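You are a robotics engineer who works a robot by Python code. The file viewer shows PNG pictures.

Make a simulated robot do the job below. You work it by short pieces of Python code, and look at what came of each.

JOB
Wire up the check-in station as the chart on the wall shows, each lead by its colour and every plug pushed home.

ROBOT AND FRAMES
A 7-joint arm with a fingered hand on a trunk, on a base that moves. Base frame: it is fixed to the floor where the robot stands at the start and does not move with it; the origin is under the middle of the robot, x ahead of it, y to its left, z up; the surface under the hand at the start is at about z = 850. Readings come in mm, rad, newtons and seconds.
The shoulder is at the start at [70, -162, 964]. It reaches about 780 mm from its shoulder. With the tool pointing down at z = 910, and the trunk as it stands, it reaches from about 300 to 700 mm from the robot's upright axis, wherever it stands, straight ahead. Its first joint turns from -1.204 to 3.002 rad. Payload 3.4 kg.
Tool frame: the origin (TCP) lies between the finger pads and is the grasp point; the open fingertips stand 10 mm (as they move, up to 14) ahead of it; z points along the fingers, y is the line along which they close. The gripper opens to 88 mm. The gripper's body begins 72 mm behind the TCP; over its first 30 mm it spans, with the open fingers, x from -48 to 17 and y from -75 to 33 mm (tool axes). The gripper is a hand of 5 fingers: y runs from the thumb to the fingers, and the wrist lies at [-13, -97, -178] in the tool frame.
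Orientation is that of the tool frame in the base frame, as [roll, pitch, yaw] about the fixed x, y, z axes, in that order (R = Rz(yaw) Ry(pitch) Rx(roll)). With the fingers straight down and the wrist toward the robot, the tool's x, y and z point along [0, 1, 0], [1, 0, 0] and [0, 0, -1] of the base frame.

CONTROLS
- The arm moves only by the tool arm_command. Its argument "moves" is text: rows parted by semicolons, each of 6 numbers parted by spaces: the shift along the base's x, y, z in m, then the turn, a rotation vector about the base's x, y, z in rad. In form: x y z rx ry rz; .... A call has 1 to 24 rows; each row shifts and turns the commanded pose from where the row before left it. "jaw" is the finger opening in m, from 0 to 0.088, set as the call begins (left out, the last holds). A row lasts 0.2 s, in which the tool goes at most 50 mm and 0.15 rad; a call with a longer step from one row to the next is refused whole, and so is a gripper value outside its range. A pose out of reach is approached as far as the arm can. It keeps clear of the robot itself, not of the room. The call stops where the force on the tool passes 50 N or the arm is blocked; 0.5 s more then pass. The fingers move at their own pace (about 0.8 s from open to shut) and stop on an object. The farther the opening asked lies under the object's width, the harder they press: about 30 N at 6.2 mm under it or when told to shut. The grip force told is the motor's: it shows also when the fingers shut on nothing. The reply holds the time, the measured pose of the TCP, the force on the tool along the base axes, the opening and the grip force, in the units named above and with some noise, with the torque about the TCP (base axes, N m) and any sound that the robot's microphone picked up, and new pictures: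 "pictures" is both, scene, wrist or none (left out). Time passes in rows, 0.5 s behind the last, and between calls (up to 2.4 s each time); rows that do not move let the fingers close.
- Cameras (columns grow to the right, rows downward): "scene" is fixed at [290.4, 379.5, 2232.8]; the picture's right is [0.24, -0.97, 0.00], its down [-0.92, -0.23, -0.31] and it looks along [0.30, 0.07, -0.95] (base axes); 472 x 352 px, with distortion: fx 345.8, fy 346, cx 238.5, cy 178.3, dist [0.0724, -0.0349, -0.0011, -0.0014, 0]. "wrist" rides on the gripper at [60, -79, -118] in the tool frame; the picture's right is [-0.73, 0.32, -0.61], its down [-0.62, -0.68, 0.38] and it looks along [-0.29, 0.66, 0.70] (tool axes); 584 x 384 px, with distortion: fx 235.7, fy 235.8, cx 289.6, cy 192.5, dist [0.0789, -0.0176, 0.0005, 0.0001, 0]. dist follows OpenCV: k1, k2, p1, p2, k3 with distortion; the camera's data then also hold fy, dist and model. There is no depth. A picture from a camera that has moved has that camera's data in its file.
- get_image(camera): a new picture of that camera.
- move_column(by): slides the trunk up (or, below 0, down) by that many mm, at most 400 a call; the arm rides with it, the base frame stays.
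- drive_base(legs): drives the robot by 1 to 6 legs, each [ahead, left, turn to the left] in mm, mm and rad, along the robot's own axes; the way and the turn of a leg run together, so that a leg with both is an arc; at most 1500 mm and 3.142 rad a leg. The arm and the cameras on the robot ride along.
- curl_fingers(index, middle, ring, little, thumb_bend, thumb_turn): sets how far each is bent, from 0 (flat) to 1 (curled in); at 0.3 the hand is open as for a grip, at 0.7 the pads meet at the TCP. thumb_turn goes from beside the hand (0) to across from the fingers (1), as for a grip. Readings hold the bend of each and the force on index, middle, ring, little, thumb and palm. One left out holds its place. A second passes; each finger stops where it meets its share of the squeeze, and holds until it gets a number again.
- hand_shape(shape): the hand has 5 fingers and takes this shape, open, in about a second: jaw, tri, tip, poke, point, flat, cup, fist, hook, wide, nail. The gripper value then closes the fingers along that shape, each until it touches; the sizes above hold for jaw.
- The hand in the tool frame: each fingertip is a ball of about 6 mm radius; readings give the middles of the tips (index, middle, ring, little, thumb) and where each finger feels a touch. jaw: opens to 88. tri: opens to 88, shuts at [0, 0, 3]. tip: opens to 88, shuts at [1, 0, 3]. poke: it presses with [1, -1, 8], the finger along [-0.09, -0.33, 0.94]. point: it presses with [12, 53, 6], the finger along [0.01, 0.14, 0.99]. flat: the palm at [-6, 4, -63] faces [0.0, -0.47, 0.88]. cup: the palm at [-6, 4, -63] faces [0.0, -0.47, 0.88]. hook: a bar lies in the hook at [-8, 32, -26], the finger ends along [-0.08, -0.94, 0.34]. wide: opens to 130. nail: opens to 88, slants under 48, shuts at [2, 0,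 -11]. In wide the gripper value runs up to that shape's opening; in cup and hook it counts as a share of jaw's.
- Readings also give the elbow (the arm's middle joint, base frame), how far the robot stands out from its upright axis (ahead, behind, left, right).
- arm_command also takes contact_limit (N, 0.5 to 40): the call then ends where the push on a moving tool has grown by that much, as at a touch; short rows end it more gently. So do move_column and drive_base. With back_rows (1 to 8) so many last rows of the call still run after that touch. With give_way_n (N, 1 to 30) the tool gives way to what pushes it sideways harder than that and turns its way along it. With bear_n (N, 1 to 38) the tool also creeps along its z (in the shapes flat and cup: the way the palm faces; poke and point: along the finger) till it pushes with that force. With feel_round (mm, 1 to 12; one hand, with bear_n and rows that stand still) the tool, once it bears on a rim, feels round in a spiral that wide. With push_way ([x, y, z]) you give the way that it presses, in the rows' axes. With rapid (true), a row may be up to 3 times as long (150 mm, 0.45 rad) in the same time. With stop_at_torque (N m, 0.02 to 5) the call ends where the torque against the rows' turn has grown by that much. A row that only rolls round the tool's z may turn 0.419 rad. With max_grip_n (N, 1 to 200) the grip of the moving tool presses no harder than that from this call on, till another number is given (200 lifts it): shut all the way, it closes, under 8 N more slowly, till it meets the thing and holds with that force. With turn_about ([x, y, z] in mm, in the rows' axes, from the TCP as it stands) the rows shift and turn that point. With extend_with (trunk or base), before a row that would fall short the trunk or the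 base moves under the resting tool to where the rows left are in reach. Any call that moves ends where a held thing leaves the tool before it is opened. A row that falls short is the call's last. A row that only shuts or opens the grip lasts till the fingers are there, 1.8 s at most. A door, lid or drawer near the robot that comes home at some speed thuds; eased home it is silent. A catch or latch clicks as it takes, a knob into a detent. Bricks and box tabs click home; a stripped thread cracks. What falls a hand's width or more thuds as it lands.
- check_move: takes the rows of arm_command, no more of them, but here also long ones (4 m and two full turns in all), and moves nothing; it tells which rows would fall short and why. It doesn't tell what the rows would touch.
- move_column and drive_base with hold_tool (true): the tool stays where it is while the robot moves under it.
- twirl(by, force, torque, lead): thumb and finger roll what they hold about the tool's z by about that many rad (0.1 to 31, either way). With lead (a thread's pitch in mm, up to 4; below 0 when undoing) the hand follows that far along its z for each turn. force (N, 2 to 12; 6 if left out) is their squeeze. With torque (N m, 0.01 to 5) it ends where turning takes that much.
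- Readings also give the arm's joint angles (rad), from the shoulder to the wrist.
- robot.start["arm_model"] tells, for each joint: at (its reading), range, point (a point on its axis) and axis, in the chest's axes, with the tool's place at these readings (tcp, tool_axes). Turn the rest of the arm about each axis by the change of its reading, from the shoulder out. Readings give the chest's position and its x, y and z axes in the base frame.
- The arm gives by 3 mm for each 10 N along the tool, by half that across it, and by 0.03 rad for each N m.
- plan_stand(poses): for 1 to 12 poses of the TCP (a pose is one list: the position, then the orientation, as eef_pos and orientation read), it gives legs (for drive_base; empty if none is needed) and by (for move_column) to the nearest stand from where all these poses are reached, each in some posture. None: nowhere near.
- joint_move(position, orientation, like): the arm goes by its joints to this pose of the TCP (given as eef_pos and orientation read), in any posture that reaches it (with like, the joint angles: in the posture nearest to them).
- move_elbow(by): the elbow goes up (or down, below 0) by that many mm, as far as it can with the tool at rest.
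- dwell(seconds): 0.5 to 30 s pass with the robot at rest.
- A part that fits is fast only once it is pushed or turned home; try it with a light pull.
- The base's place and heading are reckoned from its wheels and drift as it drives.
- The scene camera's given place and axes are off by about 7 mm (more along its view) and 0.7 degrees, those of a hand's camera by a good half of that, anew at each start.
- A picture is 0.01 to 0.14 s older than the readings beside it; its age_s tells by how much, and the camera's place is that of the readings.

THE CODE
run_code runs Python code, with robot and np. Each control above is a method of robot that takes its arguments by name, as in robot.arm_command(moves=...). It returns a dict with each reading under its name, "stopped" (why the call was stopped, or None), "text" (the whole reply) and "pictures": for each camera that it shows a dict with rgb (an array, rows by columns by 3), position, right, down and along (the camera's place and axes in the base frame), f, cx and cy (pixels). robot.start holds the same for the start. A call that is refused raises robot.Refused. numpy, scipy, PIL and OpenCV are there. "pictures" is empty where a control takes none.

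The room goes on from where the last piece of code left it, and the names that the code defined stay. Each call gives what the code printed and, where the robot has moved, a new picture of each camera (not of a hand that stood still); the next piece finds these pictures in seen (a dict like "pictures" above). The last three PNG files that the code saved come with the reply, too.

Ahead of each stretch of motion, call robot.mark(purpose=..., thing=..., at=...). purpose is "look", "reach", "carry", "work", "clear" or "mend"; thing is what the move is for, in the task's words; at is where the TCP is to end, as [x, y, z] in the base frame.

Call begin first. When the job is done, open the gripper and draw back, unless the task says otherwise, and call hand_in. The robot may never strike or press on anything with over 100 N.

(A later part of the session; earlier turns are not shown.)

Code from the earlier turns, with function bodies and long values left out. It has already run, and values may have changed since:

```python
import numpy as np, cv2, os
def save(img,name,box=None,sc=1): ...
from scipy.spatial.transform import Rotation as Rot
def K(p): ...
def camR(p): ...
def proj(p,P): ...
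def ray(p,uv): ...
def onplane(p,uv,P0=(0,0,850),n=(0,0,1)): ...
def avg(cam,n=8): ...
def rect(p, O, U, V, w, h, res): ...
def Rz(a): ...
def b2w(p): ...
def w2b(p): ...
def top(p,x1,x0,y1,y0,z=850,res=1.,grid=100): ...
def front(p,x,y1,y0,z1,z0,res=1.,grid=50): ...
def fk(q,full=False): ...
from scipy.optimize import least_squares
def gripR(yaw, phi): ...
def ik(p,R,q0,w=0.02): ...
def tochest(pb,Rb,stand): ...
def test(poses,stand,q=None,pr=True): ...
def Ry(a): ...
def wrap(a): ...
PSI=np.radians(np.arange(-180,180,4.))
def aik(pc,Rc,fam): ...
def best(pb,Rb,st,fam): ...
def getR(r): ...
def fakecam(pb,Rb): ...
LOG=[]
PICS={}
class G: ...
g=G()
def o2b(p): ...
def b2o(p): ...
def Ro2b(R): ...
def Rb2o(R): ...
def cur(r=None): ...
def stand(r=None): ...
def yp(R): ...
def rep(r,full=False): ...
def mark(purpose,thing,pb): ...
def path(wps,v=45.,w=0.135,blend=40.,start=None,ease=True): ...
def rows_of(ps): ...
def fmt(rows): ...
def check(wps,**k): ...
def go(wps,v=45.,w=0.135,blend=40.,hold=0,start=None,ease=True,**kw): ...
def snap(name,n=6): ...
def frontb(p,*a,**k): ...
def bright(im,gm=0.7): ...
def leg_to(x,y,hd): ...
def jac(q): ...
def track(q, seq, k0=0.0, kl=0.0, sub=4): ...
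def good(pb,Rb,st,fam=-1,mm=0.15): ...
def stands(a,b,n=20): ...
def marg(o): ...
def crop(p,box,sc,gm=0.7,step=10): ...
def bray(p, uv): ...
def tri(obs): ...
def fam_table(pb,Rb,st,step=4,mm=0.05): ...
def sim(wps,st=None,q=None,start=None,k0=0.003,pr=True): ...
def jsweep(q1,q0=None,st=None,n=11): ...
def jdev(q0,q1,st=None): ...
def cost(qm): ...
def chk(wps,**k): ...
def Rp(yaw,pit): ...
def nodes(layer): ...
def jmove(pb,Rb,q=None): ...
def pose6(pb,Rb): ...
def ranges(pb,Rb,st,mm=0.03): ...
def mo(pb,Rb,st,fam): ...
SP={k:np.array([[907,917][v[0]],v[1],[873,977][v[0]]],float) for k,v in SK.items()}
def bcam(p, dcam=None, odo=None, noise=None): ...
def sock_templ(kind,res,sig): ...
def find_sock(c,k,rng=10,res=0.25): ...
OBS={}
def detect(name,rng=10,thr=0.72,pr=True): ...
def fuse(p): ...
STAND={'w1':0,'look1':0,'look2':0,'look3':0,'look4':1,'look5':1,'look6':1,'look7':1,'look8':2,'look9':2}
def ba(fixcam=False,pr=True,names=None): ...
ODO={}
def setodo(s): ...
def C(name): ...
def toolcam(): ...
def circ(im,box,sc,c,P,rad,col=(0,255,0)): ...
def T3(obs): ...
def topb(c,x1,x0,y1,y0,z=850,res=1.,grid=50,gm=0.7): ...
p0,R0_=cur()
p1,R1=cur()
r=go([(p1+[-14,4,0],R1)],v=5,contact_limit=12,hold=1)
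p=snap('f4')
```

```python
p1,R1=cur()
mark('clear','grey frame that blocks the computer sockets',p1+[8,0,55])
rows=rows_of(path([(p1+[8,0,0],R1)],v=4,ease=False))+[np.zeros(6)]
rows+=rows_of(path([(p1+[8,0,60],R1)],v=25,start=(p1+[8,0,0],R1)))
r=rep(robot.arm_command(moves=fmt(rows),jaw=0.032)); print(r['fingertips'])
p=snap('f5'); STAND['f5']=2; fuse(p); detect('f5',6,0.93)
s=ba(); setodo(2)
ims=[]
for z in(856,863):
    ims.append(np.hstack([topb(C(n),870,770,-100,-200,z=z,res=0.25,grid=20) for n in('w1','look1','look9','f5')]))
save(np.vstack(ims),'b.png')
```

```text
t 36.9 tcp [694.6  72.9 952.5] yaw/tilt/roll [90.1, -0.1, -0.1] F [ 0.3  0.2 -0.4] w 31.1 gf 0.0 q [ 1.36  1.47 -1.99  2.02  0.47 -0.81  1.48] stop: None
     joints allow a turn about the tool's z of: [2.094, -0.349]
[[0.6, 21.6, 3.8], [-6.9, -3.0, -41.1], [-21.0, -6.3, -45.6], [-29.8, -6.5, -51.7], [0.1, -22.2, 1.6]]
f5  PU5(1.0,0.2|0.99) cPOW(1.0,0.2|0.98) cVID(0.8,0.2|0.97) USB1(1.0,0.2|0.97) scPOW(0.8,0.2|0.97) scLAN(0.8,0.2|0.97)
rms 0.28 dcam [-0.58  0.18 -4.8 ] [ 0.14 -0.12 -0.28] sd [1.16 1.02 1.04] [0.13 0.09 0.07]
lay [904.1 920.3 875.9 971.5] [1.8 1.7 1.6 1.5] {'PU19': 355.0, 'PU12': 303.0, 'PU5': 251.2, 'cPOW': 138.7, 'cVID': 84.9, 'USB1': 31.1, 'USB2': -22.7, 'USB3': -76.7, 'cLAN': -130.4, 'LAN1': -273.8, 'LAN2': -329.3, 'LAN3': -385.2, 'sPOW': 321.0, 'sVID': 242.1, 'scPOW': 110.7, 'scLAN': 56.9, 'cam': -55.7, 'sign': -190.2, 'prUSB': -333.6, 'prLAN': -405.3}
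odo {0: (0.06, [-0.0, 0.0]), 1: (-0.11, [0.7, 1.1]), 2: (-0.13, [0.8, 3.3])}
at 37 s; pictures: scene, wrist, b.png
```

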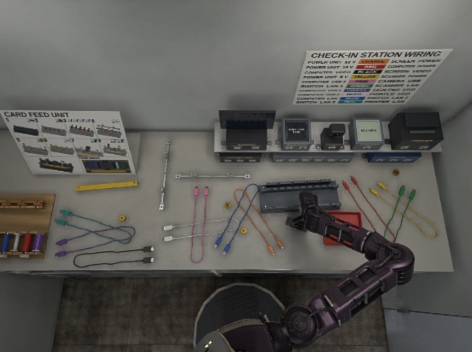

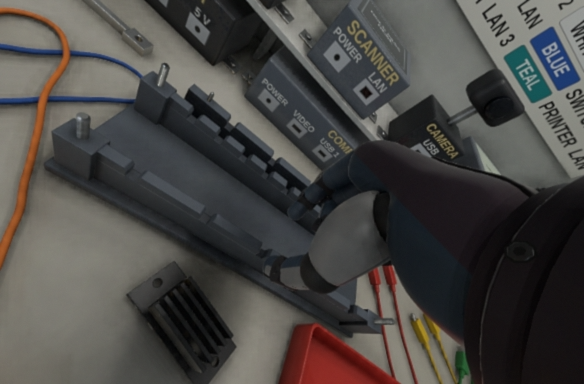

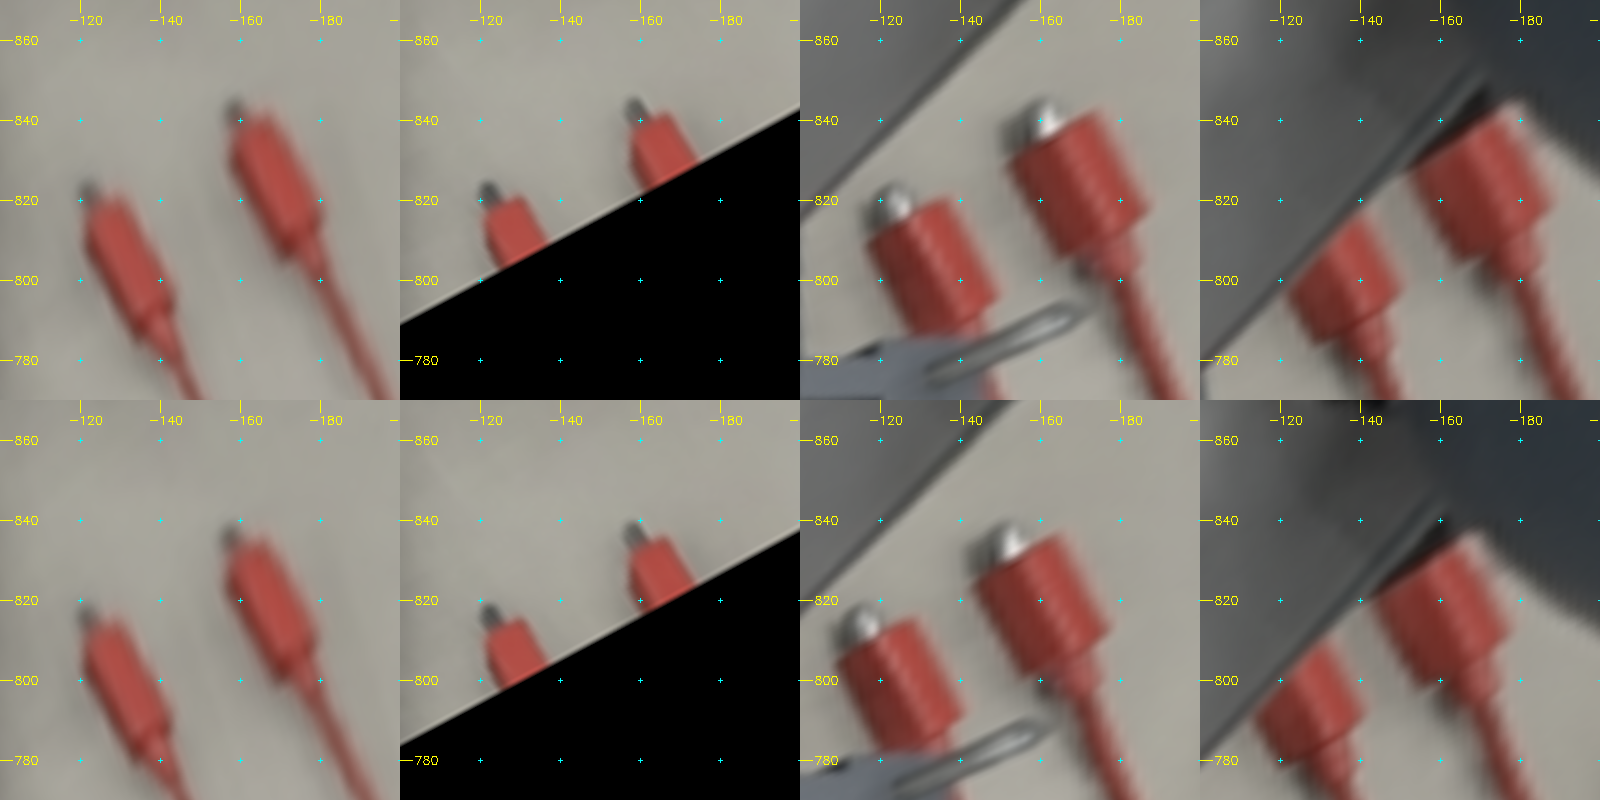

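```python
PHI=30
wps=[([740,-30,975],gripR(60,15)),([795,-135,915],gripR(28,PHI)),([802,-132,858],gripR(28,PHI))]
print(np.round(stand())); print(chk(wps)); sim(wps)
for st_ in[stand(),(178,200,20,1260),(178,150,20,1260),(178,200,10,1230)]:
    print(np.round(st_)); o=aik(*tochest(*wps[-1],st_),-1)
    if o is None: continue
    for i in range(6,36,4): print('   ',round(np.degrees(PSI[i])),round(o[1][i],2),o[0][i].round(2))
```

```text
[ 180.  291.   20. 1297.]
every row is in reach
   [740 -30 975] err 0.0 marg 0.50 [ 1.37  1.6  -1.93  1.75  0.65 -0.63  1.73] elbow [ 424. -120. 1284.] low 1275.0
   [ 795 -135  915] err 0.0 marg 0.33 [ 1.11  1.36 -1.97  1.2   0.36 -0.42  2.68] elbow [ 476.  -87. 1248.] low 1248.0
   [ 802 -132  858] err 0.0 marg 0.12 [ 0.88  1.18 -1.86  0.93  0.22 -0.32  2.88] elbow [ 496.  -56. 1200.] low 1200.0
[ 180.  291.   20. 1297.]
    -156 0.13 [ 1.16  1.11 -2.42  0.93 -0.   -0.3  -2.87]
    -140 0.04 [ 0.93  1.17 -1.96  0.93  0.19 -0.31  2.96]
    -124 0.45 [ 0.63  1.19 -1.42  0.93  0.33 -0.34  2.55]
    -108 0.8 [ 0.36  1.14 -0.92  0.93  0.41 -0.39  2.2 ]
    -92 0.9 [ 0.2   1.05 -0.52  0.93  0.44 -0.45  1.9 ]
    -76 0.9 [ 0.12  0.95 -0.2   0.93  0.43 -0.51  1.64]
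    -60 0.85 [ 0.11  0.83  0.06  0.93  0.4  -0.56  1.4 ]
    -44 0.8 [ 0.14  0.72  0.3   0.93  0.34 -0.61  1.17]
[ 178  200   20 1260]
    -156 -0.25 [ 1.61  1.01 -2.82  1.37  0.24 -0.59 -2.94]
    -140 -0.03 [ 1.44  1.15 -2.44  1.37  0.29 -0.64  3.03]
    -124 0.26 [ 1.07  1.24 -1.87  1.37  0.31 -0.7   2.74]
    -108 0.53 [ 0.57  1.23 -1.17  1.37  0.31 -0.76  2.47]
    -92 0.6 [ 0.23  1.13 -0.63  1.37  0.29 -0.81  2.21]
    -76 0.55 [ 0.09  0.98 -0.27  1.37  0.25 -0.86  1.97]
    -60 0.51 [ 0.05  0.82 -0.02  1.37  0.19 -0.9   1.73]
    -44 0.48 [ 0.07  0.66  0.2   1.37  0.13 -0.94  1.49]
[ 178  150   20 1260]
    -156 -0.28 [ 1.63  0.9  -2.84  1.46  0.32 -0.7  -2.91]
    -140 -0.09 [ 1.49  1.06 -2.5   1.46  0.33 -0.77  3.09]
    -124 0.17 [ 1.19  1.17 -2.01  1.46  0.32 -0.83  2.83]
    -108 0.43 [ 0.74  1.19 -1.38  1.46  0.29 -0.89  2.58]
    -92 0.47 [ 0.37  1.11 -0.82  1.46  0.24 -0.95  2.33]
    -76 0.43 [ 0.17  0.97 -0.42  1.46  0.18 -0.99  2.1 ]
    -60 0.4 [ 0.1   0.81 -0.14  1.46  0.11 -1.02  1.86]
    -44 0.38 [ 0.09  0.63  0.08  1.46  0.04 -1.03  1.63]
[ 178  200   10 1230]
    -156 -0.29 [-1.44  2.37  0.28  1.38  0.38 -0.57 -3.02]
    -140 0.01 [ 1.6   0.92 -2.56  1.38  0.43 -0.65  2.96]
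    -124 0.32 [ 1.39  1.03 -2.16  1.38  0.44 -0.73  2.69]
    -108 0.57 [ 1.07  1.09 -1.66  1.38  0.41 -0.81  2.44]
    -92 0.53 [ 0.73  1.06 -1.13  1.38  0.37 -0.88  2.2 ]
    -76 0.47 [ 0.49  0.96 -0.7   1.38  0.3  -0.94  1.97]
    -60 0.42 [ 0.36  0.82 -0.37  1.38  0.23 -0.99  1.75]
    -44 0.39 [ 0.31  0.66 -0.11  1.38  0.14 -1.03  1.53]
at 37 s; pictures: scene, wrist
```

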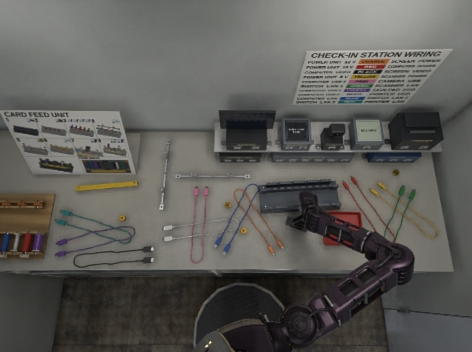

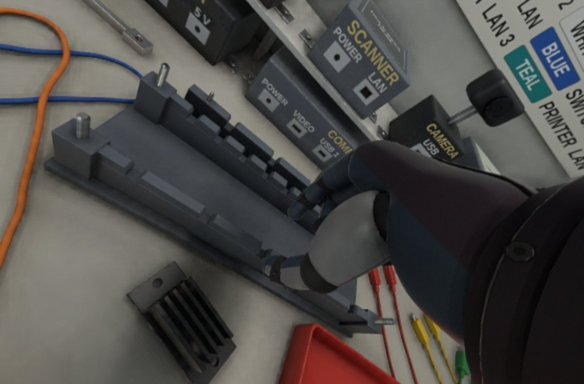

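```python
def shot(name,det=True,rng=6,thr=0.9):
    p=snap(name); STAND[name]=g.sid; fuse(p)
    if det: detect(name,rng,thr)
    return p
mark('reach','red lead, first plug',[802,-132,858])
r=go([([745,-40,975],gripR(60,15)),([802,-134,935],gripR(28,PHI)),([802,-132,890],gripR(28,PHI))],jaw=0.026)
print(np.round(stand()),r['fingertips'])
p=shot('r1a'); save(bright(p['rgb'],0.8),'a.png',None,2); save(crop(p,(230,170,350,290),8),'b.png')
```

```text
t 40.4 tcp [ 802.5 -131.8  891.4] yaw/tilt/roll [28.1, 29.9, 0.3] F [-0.2 -0.8  0.9] w 27.3 gf 0.1 q [ 1.08  1.3  -1.97  1.13  0.35 -0.4   2.72] stop: None
     joints allow a turn about the tool's z of: [1.222, -0.349]
[ 180.  291.   20. 1292.] [[0.6, 18.6, 3.5], [-7.2, -2.9, -38.9], [-20.9, -5.9, -46.4], [-29.8, -6.5, -51.7], [-0.5, -19.7, 2.1]]
r1a  USB3(-0.2,1.5|0.96) cLAN(-0.2,1.2|0.96) LAN1(0.8,1.2|0.97) LAN2(1.0,1.2|0.96) LAN3(1.5,1.2|0.95)
at 40 s; pictures: scene, wrist, a.png, b.png
```

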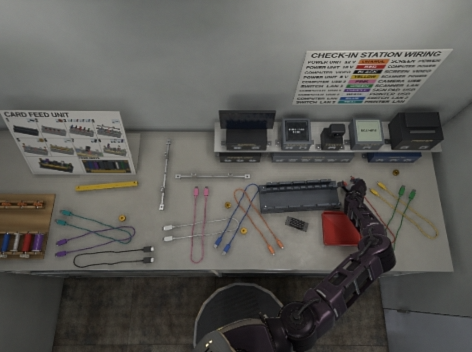

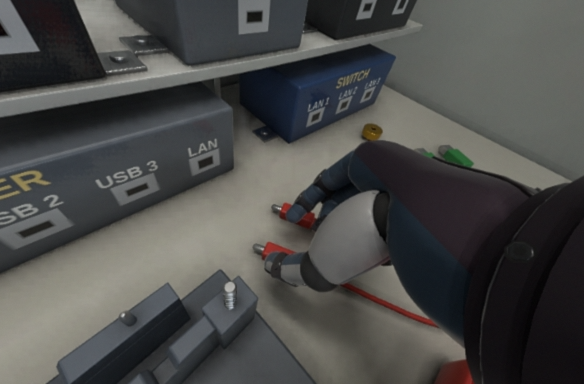

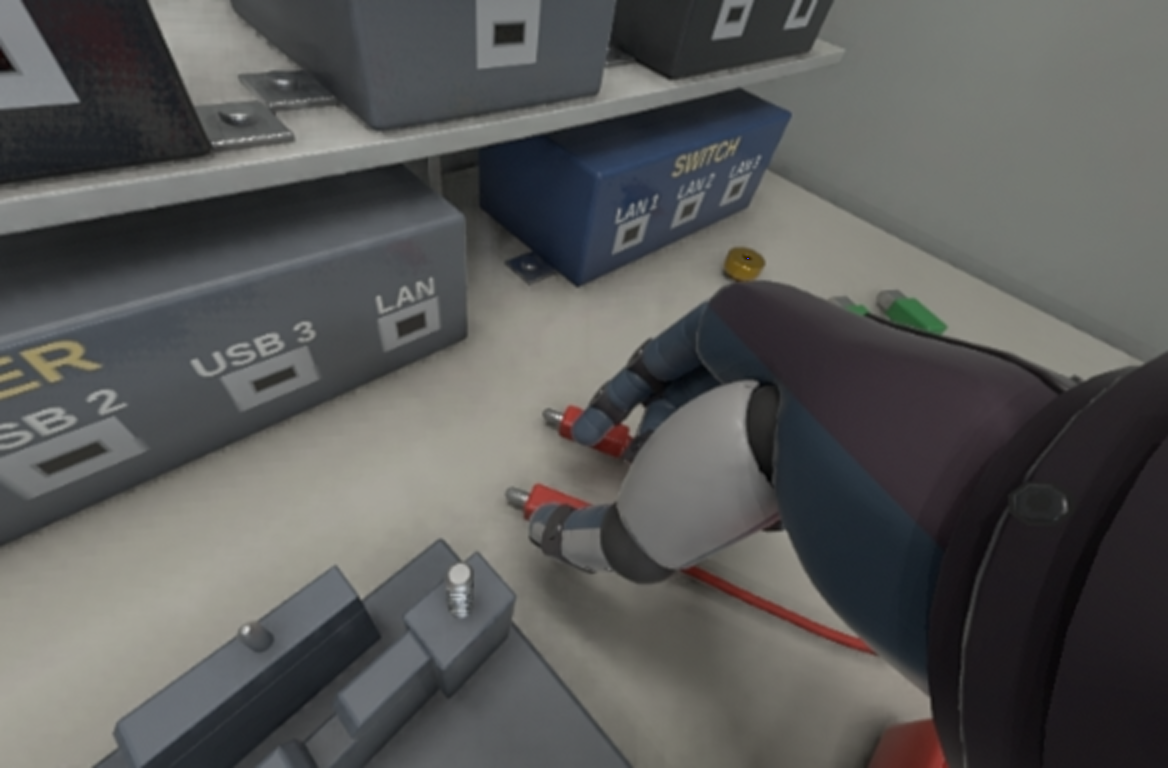

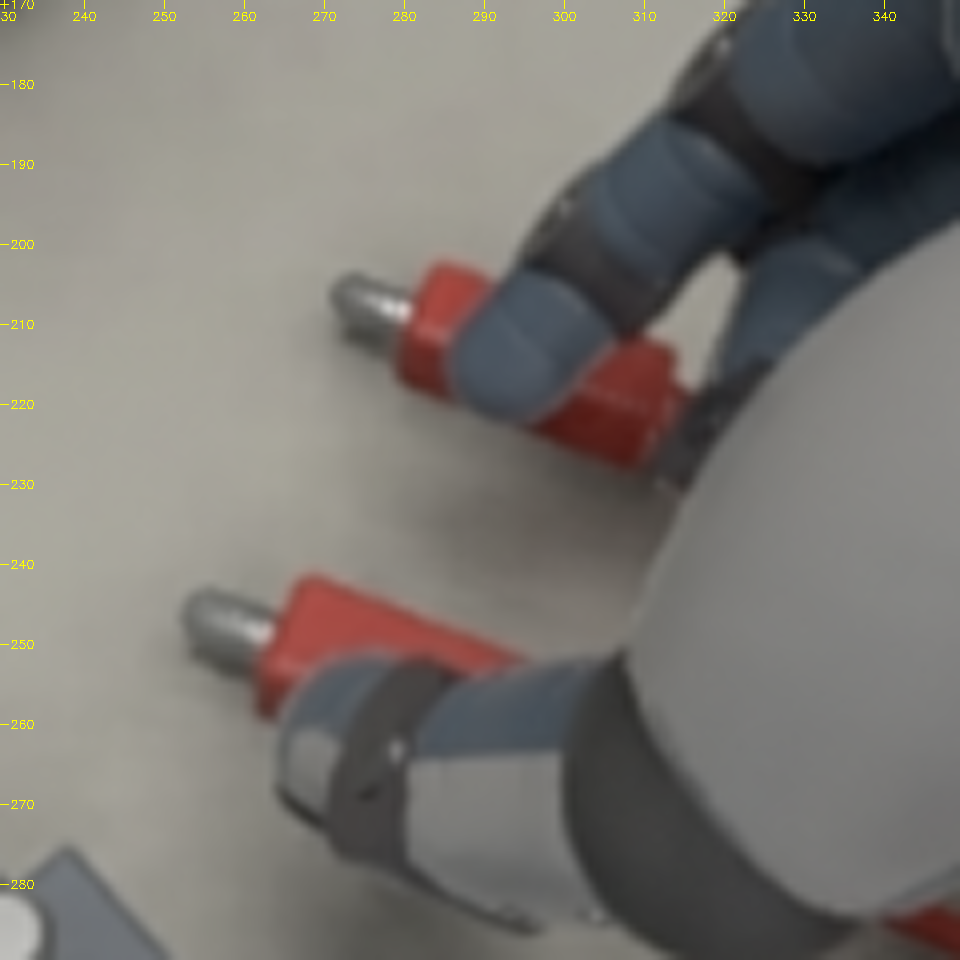

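```python
s=ba(); setodo(2)
DIM={'p':dict(L=28,W=12,H=11,tl=9,tw=5.5,th=5.5,rnd=True),'l':dict(L=28,W=16,H=13,tl=12,tw=11.7,th=8,rnd=False),'u':dict(L=30,W=17,H=10,tl=11,tw=12,th=4.5,rnd=False),'v':dict(L=30,W=21,H=11,tl=10,tw=14,th=4.5,rnd=False)}
def boxpts(x0,x1,w,h): return np.array([[x,y,z] for x in(x0,x1) for y in(-w/2,w/2) for z in(-h/2,h/2)])
def cylpts(x0,x1,d,n=12): a=np.arange(n)*2*np.pi/n; return np.array([[x,d/2*np.cos(t),d/2*np.sin(t)] for x in(x0,x1) for t in a])
FACES=[([0,1,3,2],(-1,0,0)),([4,5,7,6],(1,0,0)),([0,1,5,4],(0,-1,0)),([2,3,7,6],(0,1,0)),([0,2,6,4],(0,0,-1)),([1,3,7,5],(0,0,1))]
def plug_polys(c,P,R,D):
    # plug frame: origin at the middle of the body's front face, x toward the tip
    oc=R.T@(c['position']-P); W=lambda X:proj(c,X@R.T+P)
    def box(X):
        uv=W(X); return [uv[f] for f,n in FACES if (oc-X[f].mean(0))@np.array(n)>0]
    def hull(X): return [cv2.convexHull(W(X).astype(np.float32))[:,0,:].astype(float)]
    body=box(boxpts(-D['L'],0,D['W'],D['H']))
    if D['rnd']:
        rr=D['tw']/2; X=np.r_[cylpts(0,D['tl']-rr*0.8,D['tw']),cylpts(D['tl']-rr*0.3,D['tl']-rr*0.3,D['tw']*.75),[[D['tl'],0,0]]]; tip=hull(X)
    else: tip=box(boxpts(0,D['tl'],D['tw'],D['th']))
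    rel=hull(cylpts(-D['L']-8,-D['L'],7))
    order=[('t',tip)]*int(oc[0]<0)+[('r',rel)]*int(oc[0]>-D['L'])+[('b',body)]+[('t',tip)]*int(oc[0]>=0)+[('r',rel)]*int(oc[0]<=-D['L'])
    return [(k,q) for k,v in order for q in v]
def handmask(r,grow=1.5):
    m=np.zeros((384,584),np.uint8); tc=toolcam(); f=np.array(r['fingertips'])
    cv2.fillPoly(m,[np.array([(345,150),(372,136),(432,152),(540,182),(584,170),(584,384),(464,384),(462,345),(420,315),(388,270),(335,296),(303,285),(300,250),(310,222),(320,198)])],1)
    def cap(a,b,ra,rb):
        for t in np.linspace(0,1,10):
            Pn=a*(1-t)+b*t; uv=proj(tc,Pn)[0]; d=(Pn-tc['position'])@tc['along']
            cv2.circle(m,(int(uv[0]*8),int(uv[1]*8)),int(((ra*(1-t)+rb*t)*236/d+grow)*8),1,-1,8,3)
    k=(f[0,1]-22)
    cap(f[0],np.array([4.5,29+0.45*k,-27]),6,8); cap(np.array([4.5,29+0.45*k,-27]),np.array([9,17,-64]),8,10)
    k=(f[4,1]+22); tj=np.array([-1,-32+0.4*k,-39]); cap(f[4]+[0,-0.5,0],f[4]+[0,-3.5,-12],6.3,7); cap(f[4]+[0,-3.5,-12],tj,7,9); cap(tj,np.array([-3,-28,-65]),10,14)
    return m
def cover(polys,box,ss=6,sig=0.75):
    h,w=box[3]-box[1],box[2]-box[0]; lab=np.zeros((h*ss,w*ss),np.uint8)
    for i,(k,q) in enumerate(polys):
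        cv2.fillConvexPoly(lab,np.round((((q-[box[0],box[1]])+.5)*ss-.5)*16).astype(np.int32),i+1,8,4)
    return np.array([cv2.GaussianBlur(cv2.resize((lab==i+1).astype(np.float32),(w,h),interpolation=cv2.INTER_AREA),(0,0),sig) for i in range(len(polys))])
CW=np.array([[.33,.33,.33],[.707,-.707,0],[.408,.408,-.816]])
class View:
    def __init__(s,c,P,R,D,r=None,lum=0.8,extra=None,pad=4):
        s.c=c; pl=plug_polys(c,P,R,D); uv=np.concatenate([q for k,q in pl if k!='r'])
        s.box=b=[max(0,int(uv[:,0].min())-8),max(0,int(uv[:,1].min())-8),min(584,int(uv[:,0].max())+9),min(384,int(uv[:,1].max())+9)]
        m=cv2.dilate((cover([a for a in pl if a[0]!='r'],b).sum(0)>0.3).astype(np.uint8),cv2.getStructuringElement(cv2.MORPH_ELLIPSE,(2*pad+1,2*pad+1)))>0
        if r is not None: m&=handmask(r)[b[1]:b[3],b[0]:b[2]]==0
        if extra is not None: m&=extra[b[1]:b[3],b[0]:b[2]]==0
        s.m=m; s.I=(c['rgb'][b[1]:b[3],b[0]:b[2]][m]@CW.T)*[lum,1,1]
        v,u=np.nonzero(m); u=(u-u.mean())/20; v=(v-v.mean())/20; s.B=np.c_[np.ones(len(u)),u,v,u*u,u*v,v*v]
    def res(s,P,R,D):
        cv=cover(plug_polys(s.c,P,R,D),s.box)[:,s.m].T; A=np.c_[cv,s.B*(1-cv.sum(1))[:,None]]
        x=np.linalg.solve(A.T@A+1e-3*np.eye(A.shape[1]),A.T@s.I); return (A@x-s.I).ravel()/6
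def lsq(f,x0,step,it=8):
    x=np.array(x0,float); step=np.array(step,float); rb=lambda r:np.sign(r)*np.sqrt(4*(np.sqrt(1+r*r/2)-1)); F=lambda x:f(x,rb)
    r0=F(x)
    for i in range(it):
        J=np.array([(F(x+d)-F(x-d))/2 for d in np.diag(step)]).T; dx=-np.linalg.solve(J.T@J+0.05*np.eye(len(x)),J.T@r0); ok=False
        for a in(2,1,.5,.2):
            r1=F(x+a*dx*step)
            if r1@r1<r0@r0: x=x+a*dx*step;r0=r1;ok=True;break
        if not ok or np.abs(a*dx).max()<0.05: break
    return x,float(np.sqrt(np.mean(r0**2)))
def overlay(c,items,sc=8,box=None,gm=0.7):
    pls=[plug_polys(c,P,R,D) for P,R,D in items]; uv=np.concatenate([q for pl in pls for k,q in pl])
    if box is None: m=uv.mean(0).astype(int); box=[max(0,min(m[0]-40,504)),max(0,min(m[1]-32,320))]; box+= [box[0]+80,box[1]+64]
    im=crop(c,box,sc,gm)
    for pl in pls:
        for k,q in pl: cv2.polylines(im,[np.round(((q-[box[0],box[1]])+.5)*sc).astype(np.int32)],True,(0,255,255) if k=='b' else (255,255,0),1)
    return im
g.zb=850.
def flat(x,y,a,D,zb=None): return np.array([x,y,(g.zb if zb is None else zb)+D['H']/2]),Rz(np.radians(a))
D=dict(DIM['p']); x0=[814.5,-125.5,28,835.5,-162,28,850,28,12,11,9]
def un(x):
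    D=dict(DIM['p'],L=x[7],W=x[8],H=x[9],tl=x[10]); return [flat(*x[0:3],D,x[6])+(D,),flat(*x[3:6],D,x[6])+(D,)]
for rep_ in range(2):
    V=[(View(C(n),*un(x0)[i],r=PICS[n]['r'] if n=='r1a' else None),i) for n,i in[('w1',0),('w1',1),('look1',0),('look1',1),('look9',1),('r1a',0),('r1a',1)]]
    x0,e=lsq(lambda x,rb:np.concatenate([rb(v.res(*un(x)[i])) for v,i in V]),x0,[.3,.3,1,.3,.3,1,.3,.3,.3,.3,.3]); print(x0.round(1),e)
save(np.vstack([np.hstack([overlay(C(n),un(x0)) for n in pr]) for pr in(('w1','look1'),('look9','r1a'))]),'a.png')
```

```text
rms 0.28 dcam [-0.14  0.63 -4.53] [ 0.09 -0.15 -0.29] sd [0.76 0.72 0.92] [0.1  0.09 0.07]
lay [904.7 920.9 876.1 971.7] [1.5 1.5 1.1 1. ] {'PU19': 354.6, 'PU12': 302.5, 'PU5': 250.8, 'cPOW': 138.3, 'cVID': 84.4, 'USB1': 30.6, 'USB2': -23.2, 'USB3': -77.1, 'cLAN': -131.0, 'LAN1': -274.3, 'LAN2': -330.0, 'LAN3': -385.8, 'sPOW': 321.0, 'sVID': 241.7, 'scPOW': 110.2, 'scLAN': 56.4, 'cam': -56.2, 'sign': -190.7, 'prUSB': -334.2, 'prLAN': -405.9}
odo {0: (0.07, [-0.0, 0.0]), 1: (-0.13, [1.0, 1.6]), 2: (-0.14, [1.2, 3.8])}
[ 815.8 -126.1   27.7  836.5 -162.6   28.5  850.9   29.8   10.9    9.5
    9.9] 0.6878401324707811
[ 815.9 -126.1   27.8  836.5 -162.5   28.7  850.9   29.9   10.9    9.4
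    9.9] 0.6950489613617556
at 40 s; pictures: a.png
```

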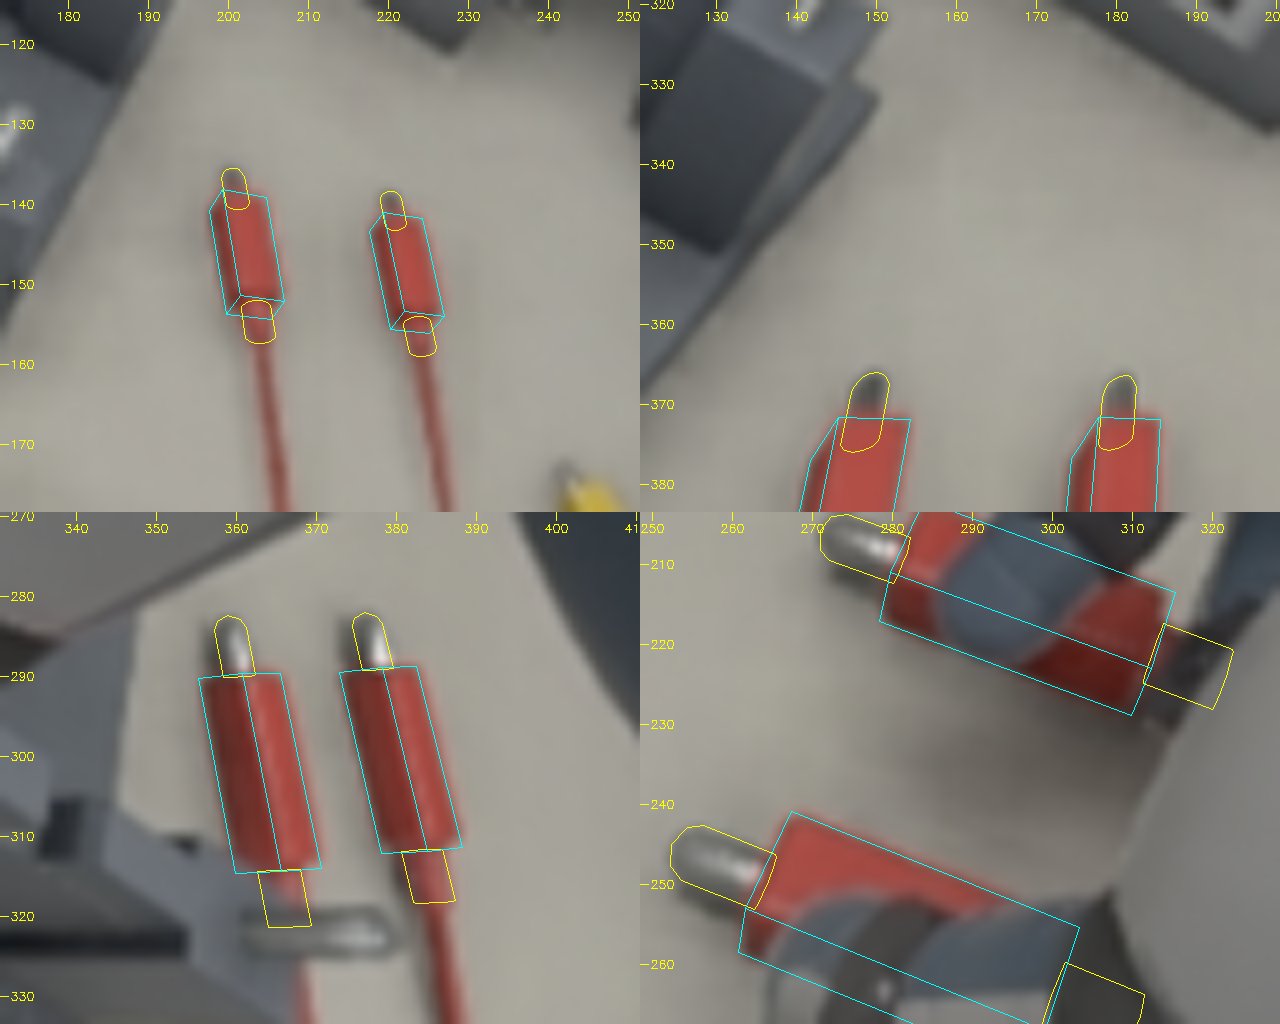

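```python
DIM['p'].update(L=30,W=11.2,H=10,tl=10); g.zb=850.6
def toolpose(name):
    c=C(name); tc=toolcam(); R=camR(c).T@camR(tc); return c['position']-R@tc['position'],R
def grasp_pose(P,a,back=16.,z=859.3,phi=None):
    d=np.array([np.cos(np.radians(a)),np.sin(np.radians(a)),0]); p=np.array(P,float)-back*d; p[2]=z
    return p,gripR(a,PHI if phi is None else phi)
P1,Rp1=flat(815.9,-126.1,27.8,DIM['p']); G1=grasp_pose(P1,27.8); print(G1[0],toolpose('r1a')[0],cur()[0])
r=go([G1],v=12,start=toolpose('r1a'),hold=1); print(r['finger forces'])
p=shot('r1b'); save(overlay(C('r1b'),[(P1,Rp1,DIM['p'])],sc=12),'a.png'); print(toolpose('r1b')[0])
```

```text
[ 801.7467044  -133.56218625  859.3       ] [ 803.03249667 -131.2502604   891.04400586] [ 802.86022075 -131.56916154  891.4       ]
t 41.6 tcp [ 801.5 -134.6  861.3] yaw/tilt/roll [27.8, 30.1, -0.0] F [-0.7 -1.3  3. ] w 27.5 gf 0.0 q [ 0.92  1.24 -1.84  1.04  0.26 -0.38  2.8 ] stop: None
     touch: [-, -, -, -, [-3.5, -20.4, 8.6]]
     joints allow a turn about the tool's z of: [1.047, -0.175]
[0.1, 0.0, 0.1, 0.0, 2.6, 0.0]
r1b  USB3(-0.8,-0.5|0.96) cLAN(-1.0,-0.5|0.97) LAN1(-0.8,-0.5|0.97) LAN2(-0.5,-0.5|0.97) LAN3(0.0,-0.5|0.97)
[ 800.4815857  -134.56933122  860.23436794]
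at 42 s; pictures: scene, wrist, a.png
```

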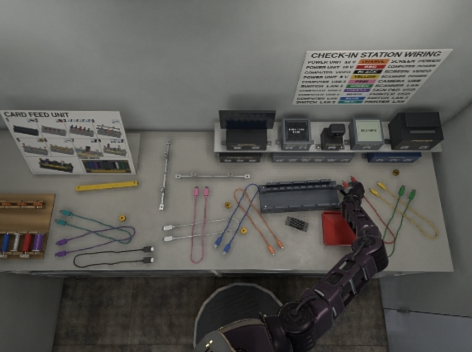

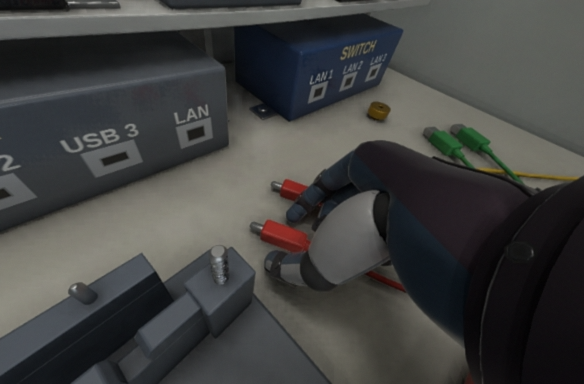

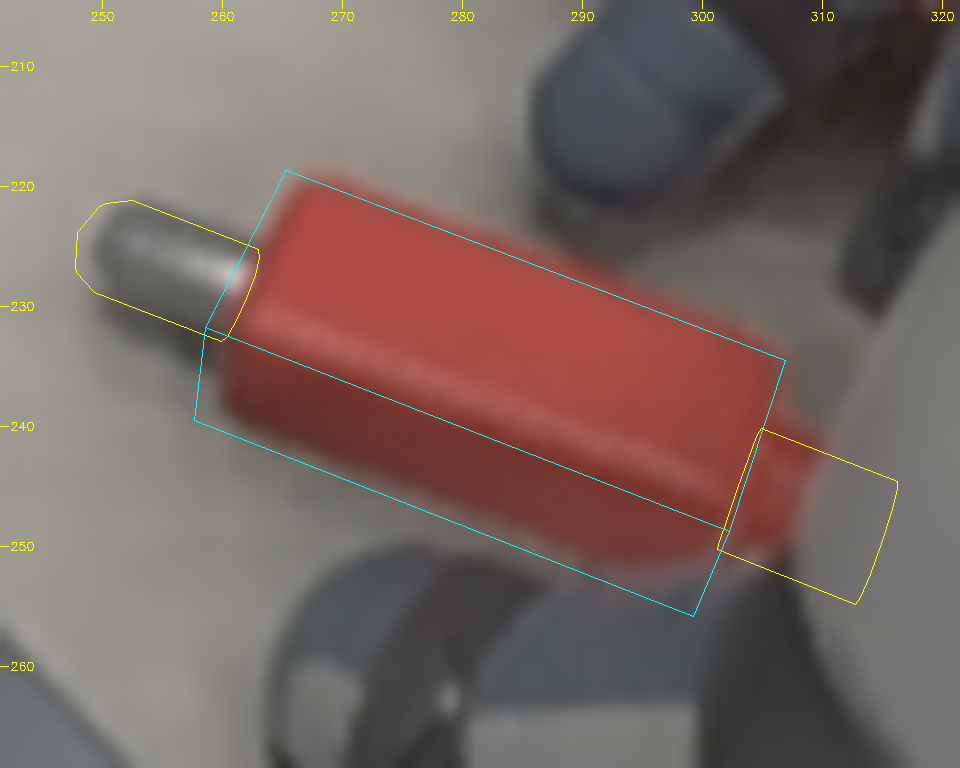

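```python
r=rep(robot.arm_command(moves='0 0 0.0004 0 0 0',jaw=0.0,max_grip_n=18)); print(r['finger forces'],r['fingertips'])
p=shot('r1c'); save(overlay(C('r1c'),[(P1,Rp1,DIM['p'])],sc=12),'a.png')
```

```text
t 42.6 tcp [ 801.9 -134.9  861.4] yaw/tilt/roll [27.8, 30.1, -0.0] F [ 0.2 -0.   3.8] w 9.9 gf 0.0 q [ 0.92  1.24 -1.84  1.04  0.27 -0.38  2.8 ] stop: None
     touch: [[-3.2, 9.7, 7.8], -, -, -, [-2.7, -14.0, 9.2]]
     joints allow a turn about the tool's z of: [1.047, -0.349]
[1.5, 0.0, 0.0, 0.1, 2.7, 0.0] [[1.0, 10.6, 4.2], [-7.2, -2.9, -38.9], [-20.9, -5.9, -46.4], [-29.8, -6.5, -51.7], [1.2, -13.6, 3.4]]
r1c  USB3(-1.0,-0.5|0.96) cLAN(-1.0,-0.5|0.97) LAN1(-0.8,-0.5|0.97) LAN2(-0.5,-0.2|0.97) LAN3(0.0,-0.5|0.97)
at 43 s; pictures: scene, wrist, a.png
```

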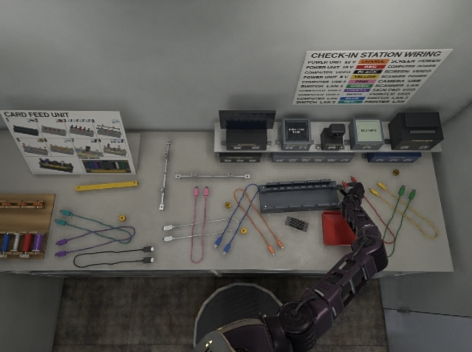

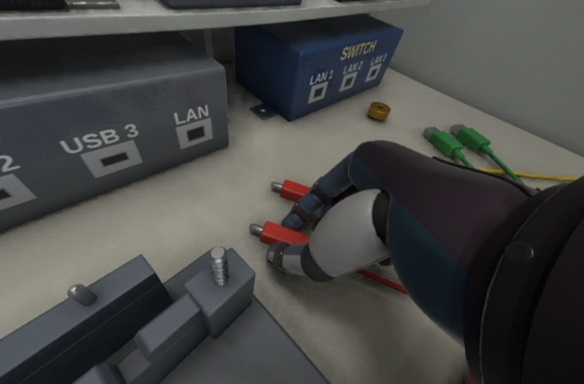

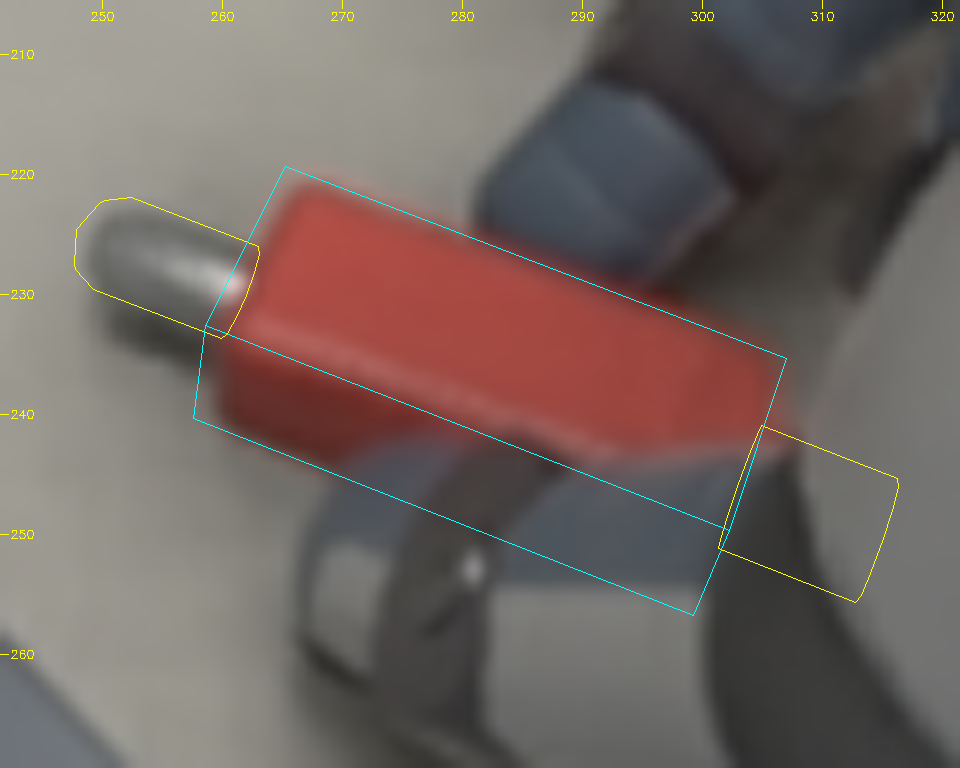

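```python
r=rep(robot.arm_command(moves='0 0 0 0 0 0',jaw=0.0,max_grip_n=18)); print(r['finger forces'],r['fingertips'])
p=shot('r1d'); save(overlay(C('r1d'),[(P1,Rp1,DIM['p'])],sc=12),'a.png')
```

```text
t 43.3 tcp [ 801.8 -134.1  859.8] yaw/tilt/roll [27.8, 30.0, -0.0] F [-0.8  0.6  2.9] w 6.9 gf 7.9 q [ 0.92  1.24 -1.84  1.04  0.27 -0.38  2.8 ] stop: None
     mean force: [-0.3, 0.33, 2.65]
     touch: [[1.2, 5.0, 3.6], -, -, -, [0.1, -8.1, 3.3]]
     joints allow a turn about the tool's z of: [1.047, -0.349]
[15.6, 0.0, 0.1, 0.0, 17.7, 0.0] [[1.5, 6.7, 2.1], [-6.9, -3.0, -43.1], [-20.7, -4.9, -50.0], [-29.9, -7.5, -55.1], [-0.4, -11.2, 1.8]]
r1d  USB3(0.0,-0.2|0.96) cLAN(0.2,-0.2|0.97) LAN1(0.8,-0.2|0.97) LAN2(1.0,-0.2|0.97) LAN3(1.8,-0.2|0.96)
at 43 s; pictures: scene, wrist, a.png
```

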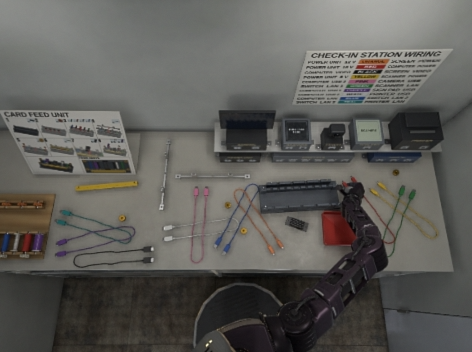

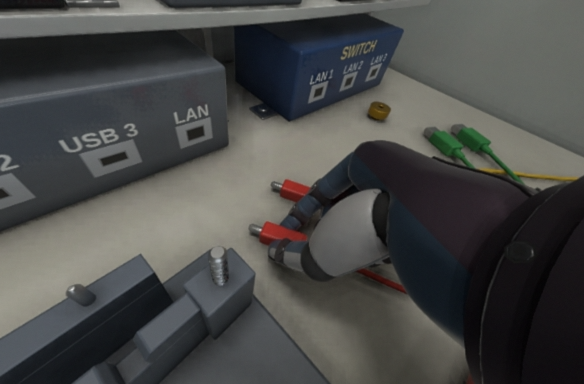

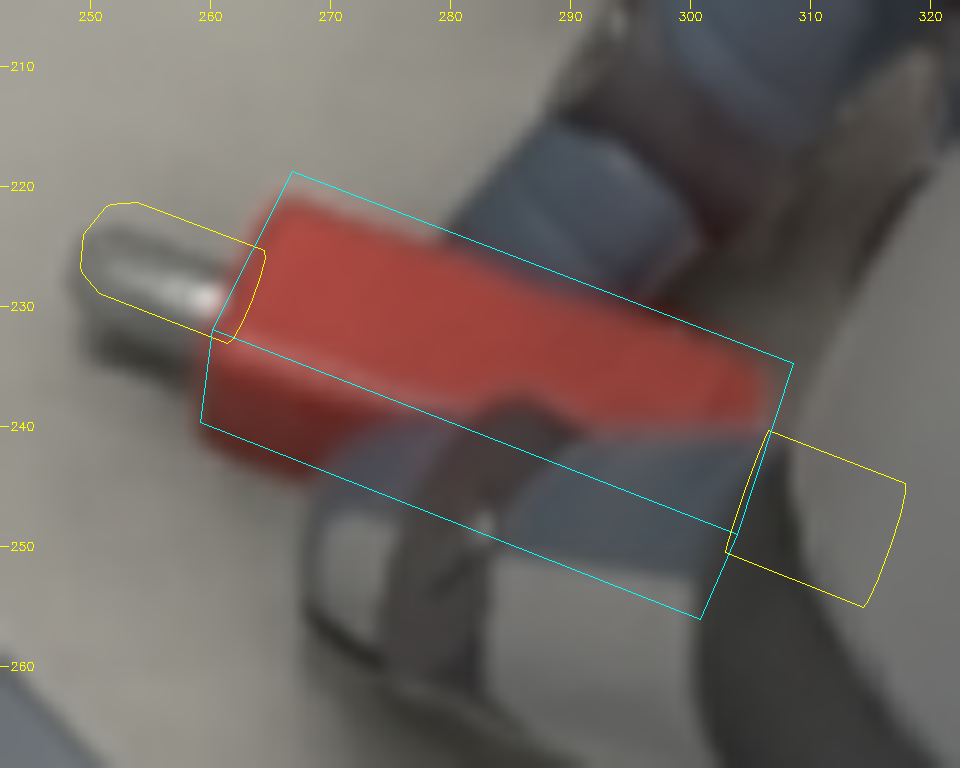

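```python
def loc(name,wide=False,pr=False):
    # refine one picture's pose on the sockets that it shows
    p=PICS[name]; ks=list(OBS.get(name,{}))
    if not ks: return
    sd=np.array([6,6,0.6,0.0016,0.0016,0.006]) if wide else np.array([.6,.6,.6,.0016,.0016,.0016])
    f=lambda nz:np.r_[nz/sd,((proj(bcam(p,noise=nz),[SP[a] for a in ks])-np.array([OBS[name][a] for a in ks]))/0.2).ravel()]
    s=least_squares(f,np.zeros(6),loss='soft_l1',f_scale=2.); p['nz']=s.x
    if pr: print('   loc',name,s.x[:3].round(1),np.degrees(s.x[3:]).round(2),'rms',np.sqrt(np.mean(s.fun[6:]**2)).round(2))
def fit_flat(names,P,a,D,zb=None):
    x=[P[0],P[1],a]
    for i in range(2):
        V=[View(C(n),*flat(*x,D,zb),D,r=PICS[n].get('r')) for n in names]
        x,e=lsq(lambda x,rb:np.concatenate([rb(v.res(*flat(*x,D,zb),D)) for v in V]),x,[.3,.3,1])
    return x,e
for n in('r1b','r1c','r1d'): loc(n,pr=True)
# refit size and bench height with the close view
x0=[815.9,-126.1,27.8,836.5,-162.5,28.7,851,30,11.5,10.5,10]
for rep_ in range(2):
    V=[(View(C(n),*un(x0)[i],r=PICS[n]['r'] if n[0]=='r' else None),i) for n,i in[('look1',0),('look1',1),('look9',1),('r1a',0),('r1a',1),('r1b',0),('r1b',1)]]
    x0,e=lsq(lambda x,rb:np.concatenate([rb(v.res(*un(x)[i])) for v,i in V]),x0,[.3,.3,1,.3,.3,1,.3,.3,.3,.3,.3]); print(x0.round(1),e)
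g.zb=x0[6]; DIM['p'].update(L=x0[7],W=x0[8],H=x0[9],tl=x0[10]); RED2=x0[3:6].copy()
x,e=fit_flat(['r1d'],x0[:2],x0[2],DIM['p']); print(x,e)
def inhand(name,P,R):
    tp,tR=toolpose(name); return tR.T@(P-tp),tR.T@R
g.H=inhand('r1d',*flat(*x,DIM['p'])); g.D=DIM['p']; print(g.H[0].round(1),(gripR(0,PHI)@g.H[0]).round(1),Rot.from_matrix(gripR(0,PHI)@g.H[1]).as_euler('xyz',degrees=True).round(1))
save(np.hstack([overlay(C('r1b'),un(x0)[:1]),overlay(C('r1d'),[flat(*x,DIM['p'])+(DIM['p'],)])]),'a.png')
w1_=[([802,-134,900],gripR(28,PHI)),([790,-100,1030],gripR(22,PHI))]
print(chk(w1_)); q,_,_=sim(w1_)
st=stand(); st2=(st[0],st[1]+215,st[2],st[3])
sim([([845,138,960],gripR(0,PHI)),([868,138,880],gripR(0,PHI)),([889,138,880],gripR(0,PHI))],st2,q,(np.array([790,115,1030.]),gripR(22,PHI)))
```

```text
loc r1b [0.  1.  0.4] [0.04 0.02 0.04] rms 0.52
   loc r1c [-0.1  1.1  0.5] [0.02 0.02 0.03] rms 0.44
   loc r1d [-0.4  0.2  0.5] [0.04 0.01 0.05] rms 0.29
[ 815.6 -126.2   29.1  836.4 -162.6   29.   851.    28.2   11.     9.6
   10.1] 0.7637863662874977
[ 815.6 -126.2   29.   836.3 -162.6   29.   851.1   28.1   10.9    9.5
    9.9] 0.7625652336482963
[ 815.11292093 -124.8786845    29.588721  ] 0.8895176688386621
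[12.2 -1.5 12.3] [16.7  1.5 -4.5] [0.1 0.1 1.8]
every row is in reach
   [ 802 -134  900] err 0.0 marg 0.22 [ 1.03  1.34 -1.85  1.16  0.41 -0.41  2.6 ] elbow [ 478.  -84. 1228.] low 1198.0
   [ 790 -100 1030] err 0.0 marg 0.40 [ 1.32  1.59 -1.7   1.64  0.66 -0.91  2.25] elbow [ 428. -118. 1276.] low 1228.0
   [845 138 960] err 0.0 marg 0.30 [ 1.22  1.18 -1.73  1.23  0.69 -1.11  2.6 ] elbow [ 523.  170. 1231.] low 1231.0
   [868 138 880] err 0.0 marg 0.30 [ 1.05  0.91 -1.73  0.74  0.76 -0.86  2.58] elbow [ 551.  232. 1175.] low 1175.0
   [889 138 880] err 0.0 marg 0.36 [ 1.03  0.75 -1.68  0.39  0.88 -0.75  2.36] elbow [ 564.  276. 1156.] low 1156.0
at 43 s; pictures: scene, wrist, a.png
```

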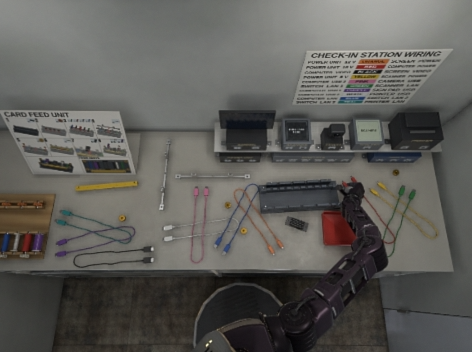

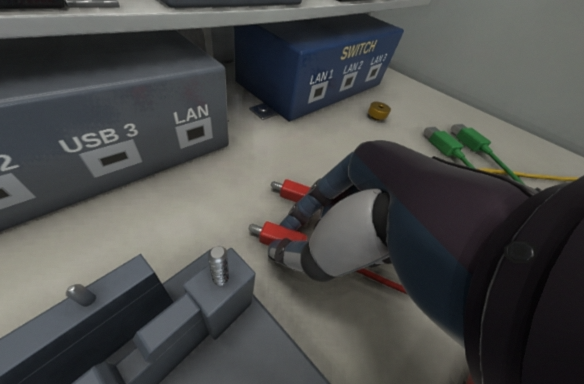

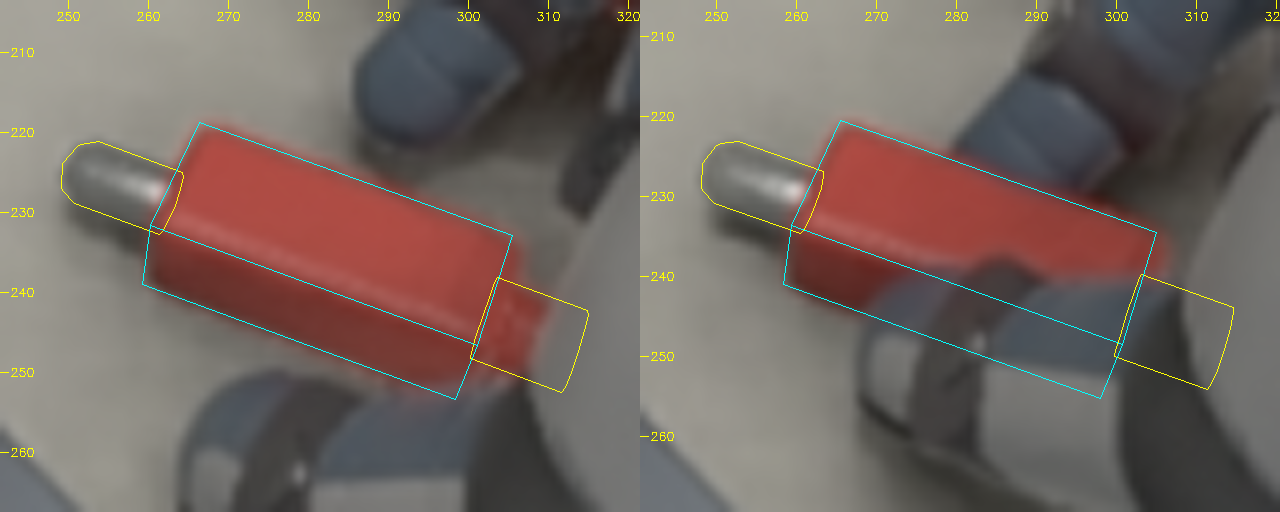

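```python
def drive(x,y,hd,**k):
    r=rep(robot.drive_base(legs=[leg_to(x,y,hd)],**k)); g.sid+=1; ODO[g.sid]=np.r_[g.dth,g.off[:2]]; print('   stand',np.round(stand(),1)); return r
mark('carry','red lead, first plug, to COMPUTER POWER',[888,138,880])
r=go([([802,-134,900],gripR(28,PHI)),([795,-90,1020],gripR(18,PHI))],v=35); print(r['finger forces'],r['fingertips'])
p=shot('r1e')
r=drive(180,480,20)
p=shot('r1f',rng=10); 
def held(name,H=None): tp,tR=toolpose(name); H=H or g.H; return tp+tR@H[0],tR@H[1]
save(np.hstack([overlay(C(n),[held(n)+(g.D,)]) for n in('r1e','r1f')]),'a.png')
```

```text
t 45.8 tcp [ 795.   -89.6 1019.4] yaw/tilt/roll [18.3, 30.0, -0.3] F [-0.3 -0.5  0.2] w 8.4 gf 7.8 q [ 1.26  1.54 -1.63  1.67  0.63 -1.03  2.34] stop: None
     touch: [[1.2, 5.2, 2.9], -, -, -, [2.4, -6.4, 2.1]]
     joints allow a turn about the tool's z of: [1.745, -1.047]
[7.3, 0.0, 0.0, 0.0, 7.2, 0.0] [[1.1, 7.9, 3.6], [-6.3, -2.3, -48.9], [-21.3, -4.9, -55.4], [-31.0, -5.5, -58.6], [2.7, -11.1, 2.8]]
r1e  USB1(0.5,-1.5|0.92) USB2(0.5,-1.2|0.91) USB3(0.5,-1.0|0.92) cLAN(0.2,-0.8|0.89) LAN1(0.5,0.0|0.85) LAN2(0.8,0.2|0.81) LAN3(1.2,0.8|0.76) cam(0.2,-0.8|0.99) sign(0.0,-0.8|0.97) prUSB(0.8,-0.2|0.97) prLAN(1.2,0.0|0.91)
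t 47.9 tcp [ 792.    93.1 1019. ] yaw/tilt/roll [17.9, 30.0, -0.0] F [ 0.4 -0.6 -0.2] w 8.4 gf 7.8 q [ 1.26  1.54 -1.63  1.67  0.63 -1.03  2.34] stop: None
     touch: [[0.9, 5.1, 3.6], -, -, -, [1.8, -6.7, 1.7]]
   stand [ 178.3  471.6   19.9 1276.7]
r1f  cPOW(0.0,-1.2|0.95) cVID(-0.2,-1.2|0.90) USB1(-0.2,-1.0|0.87) USB2(0.0,-0.8|0.84) USB3(0.2,-0.5|0.84) cLAN(0.8,0.0|0.82) LAN1(2.2,1.0|0.70) LAN2(3.2,1.2|0.64) LAN3(4.2,1.0|0.52) scPOW(-0.2,-1.0|0.97) scLAN(-0.5,-1.0|0.96) cam(-0.2,-0.8|0.97) sign(0.5,-0.8|0.95) prUSB(2.5,-0.2|0.88) prLAN(3.5,0.0|0.75)
at 48 s; pictures: scene, wrist, a.png
```

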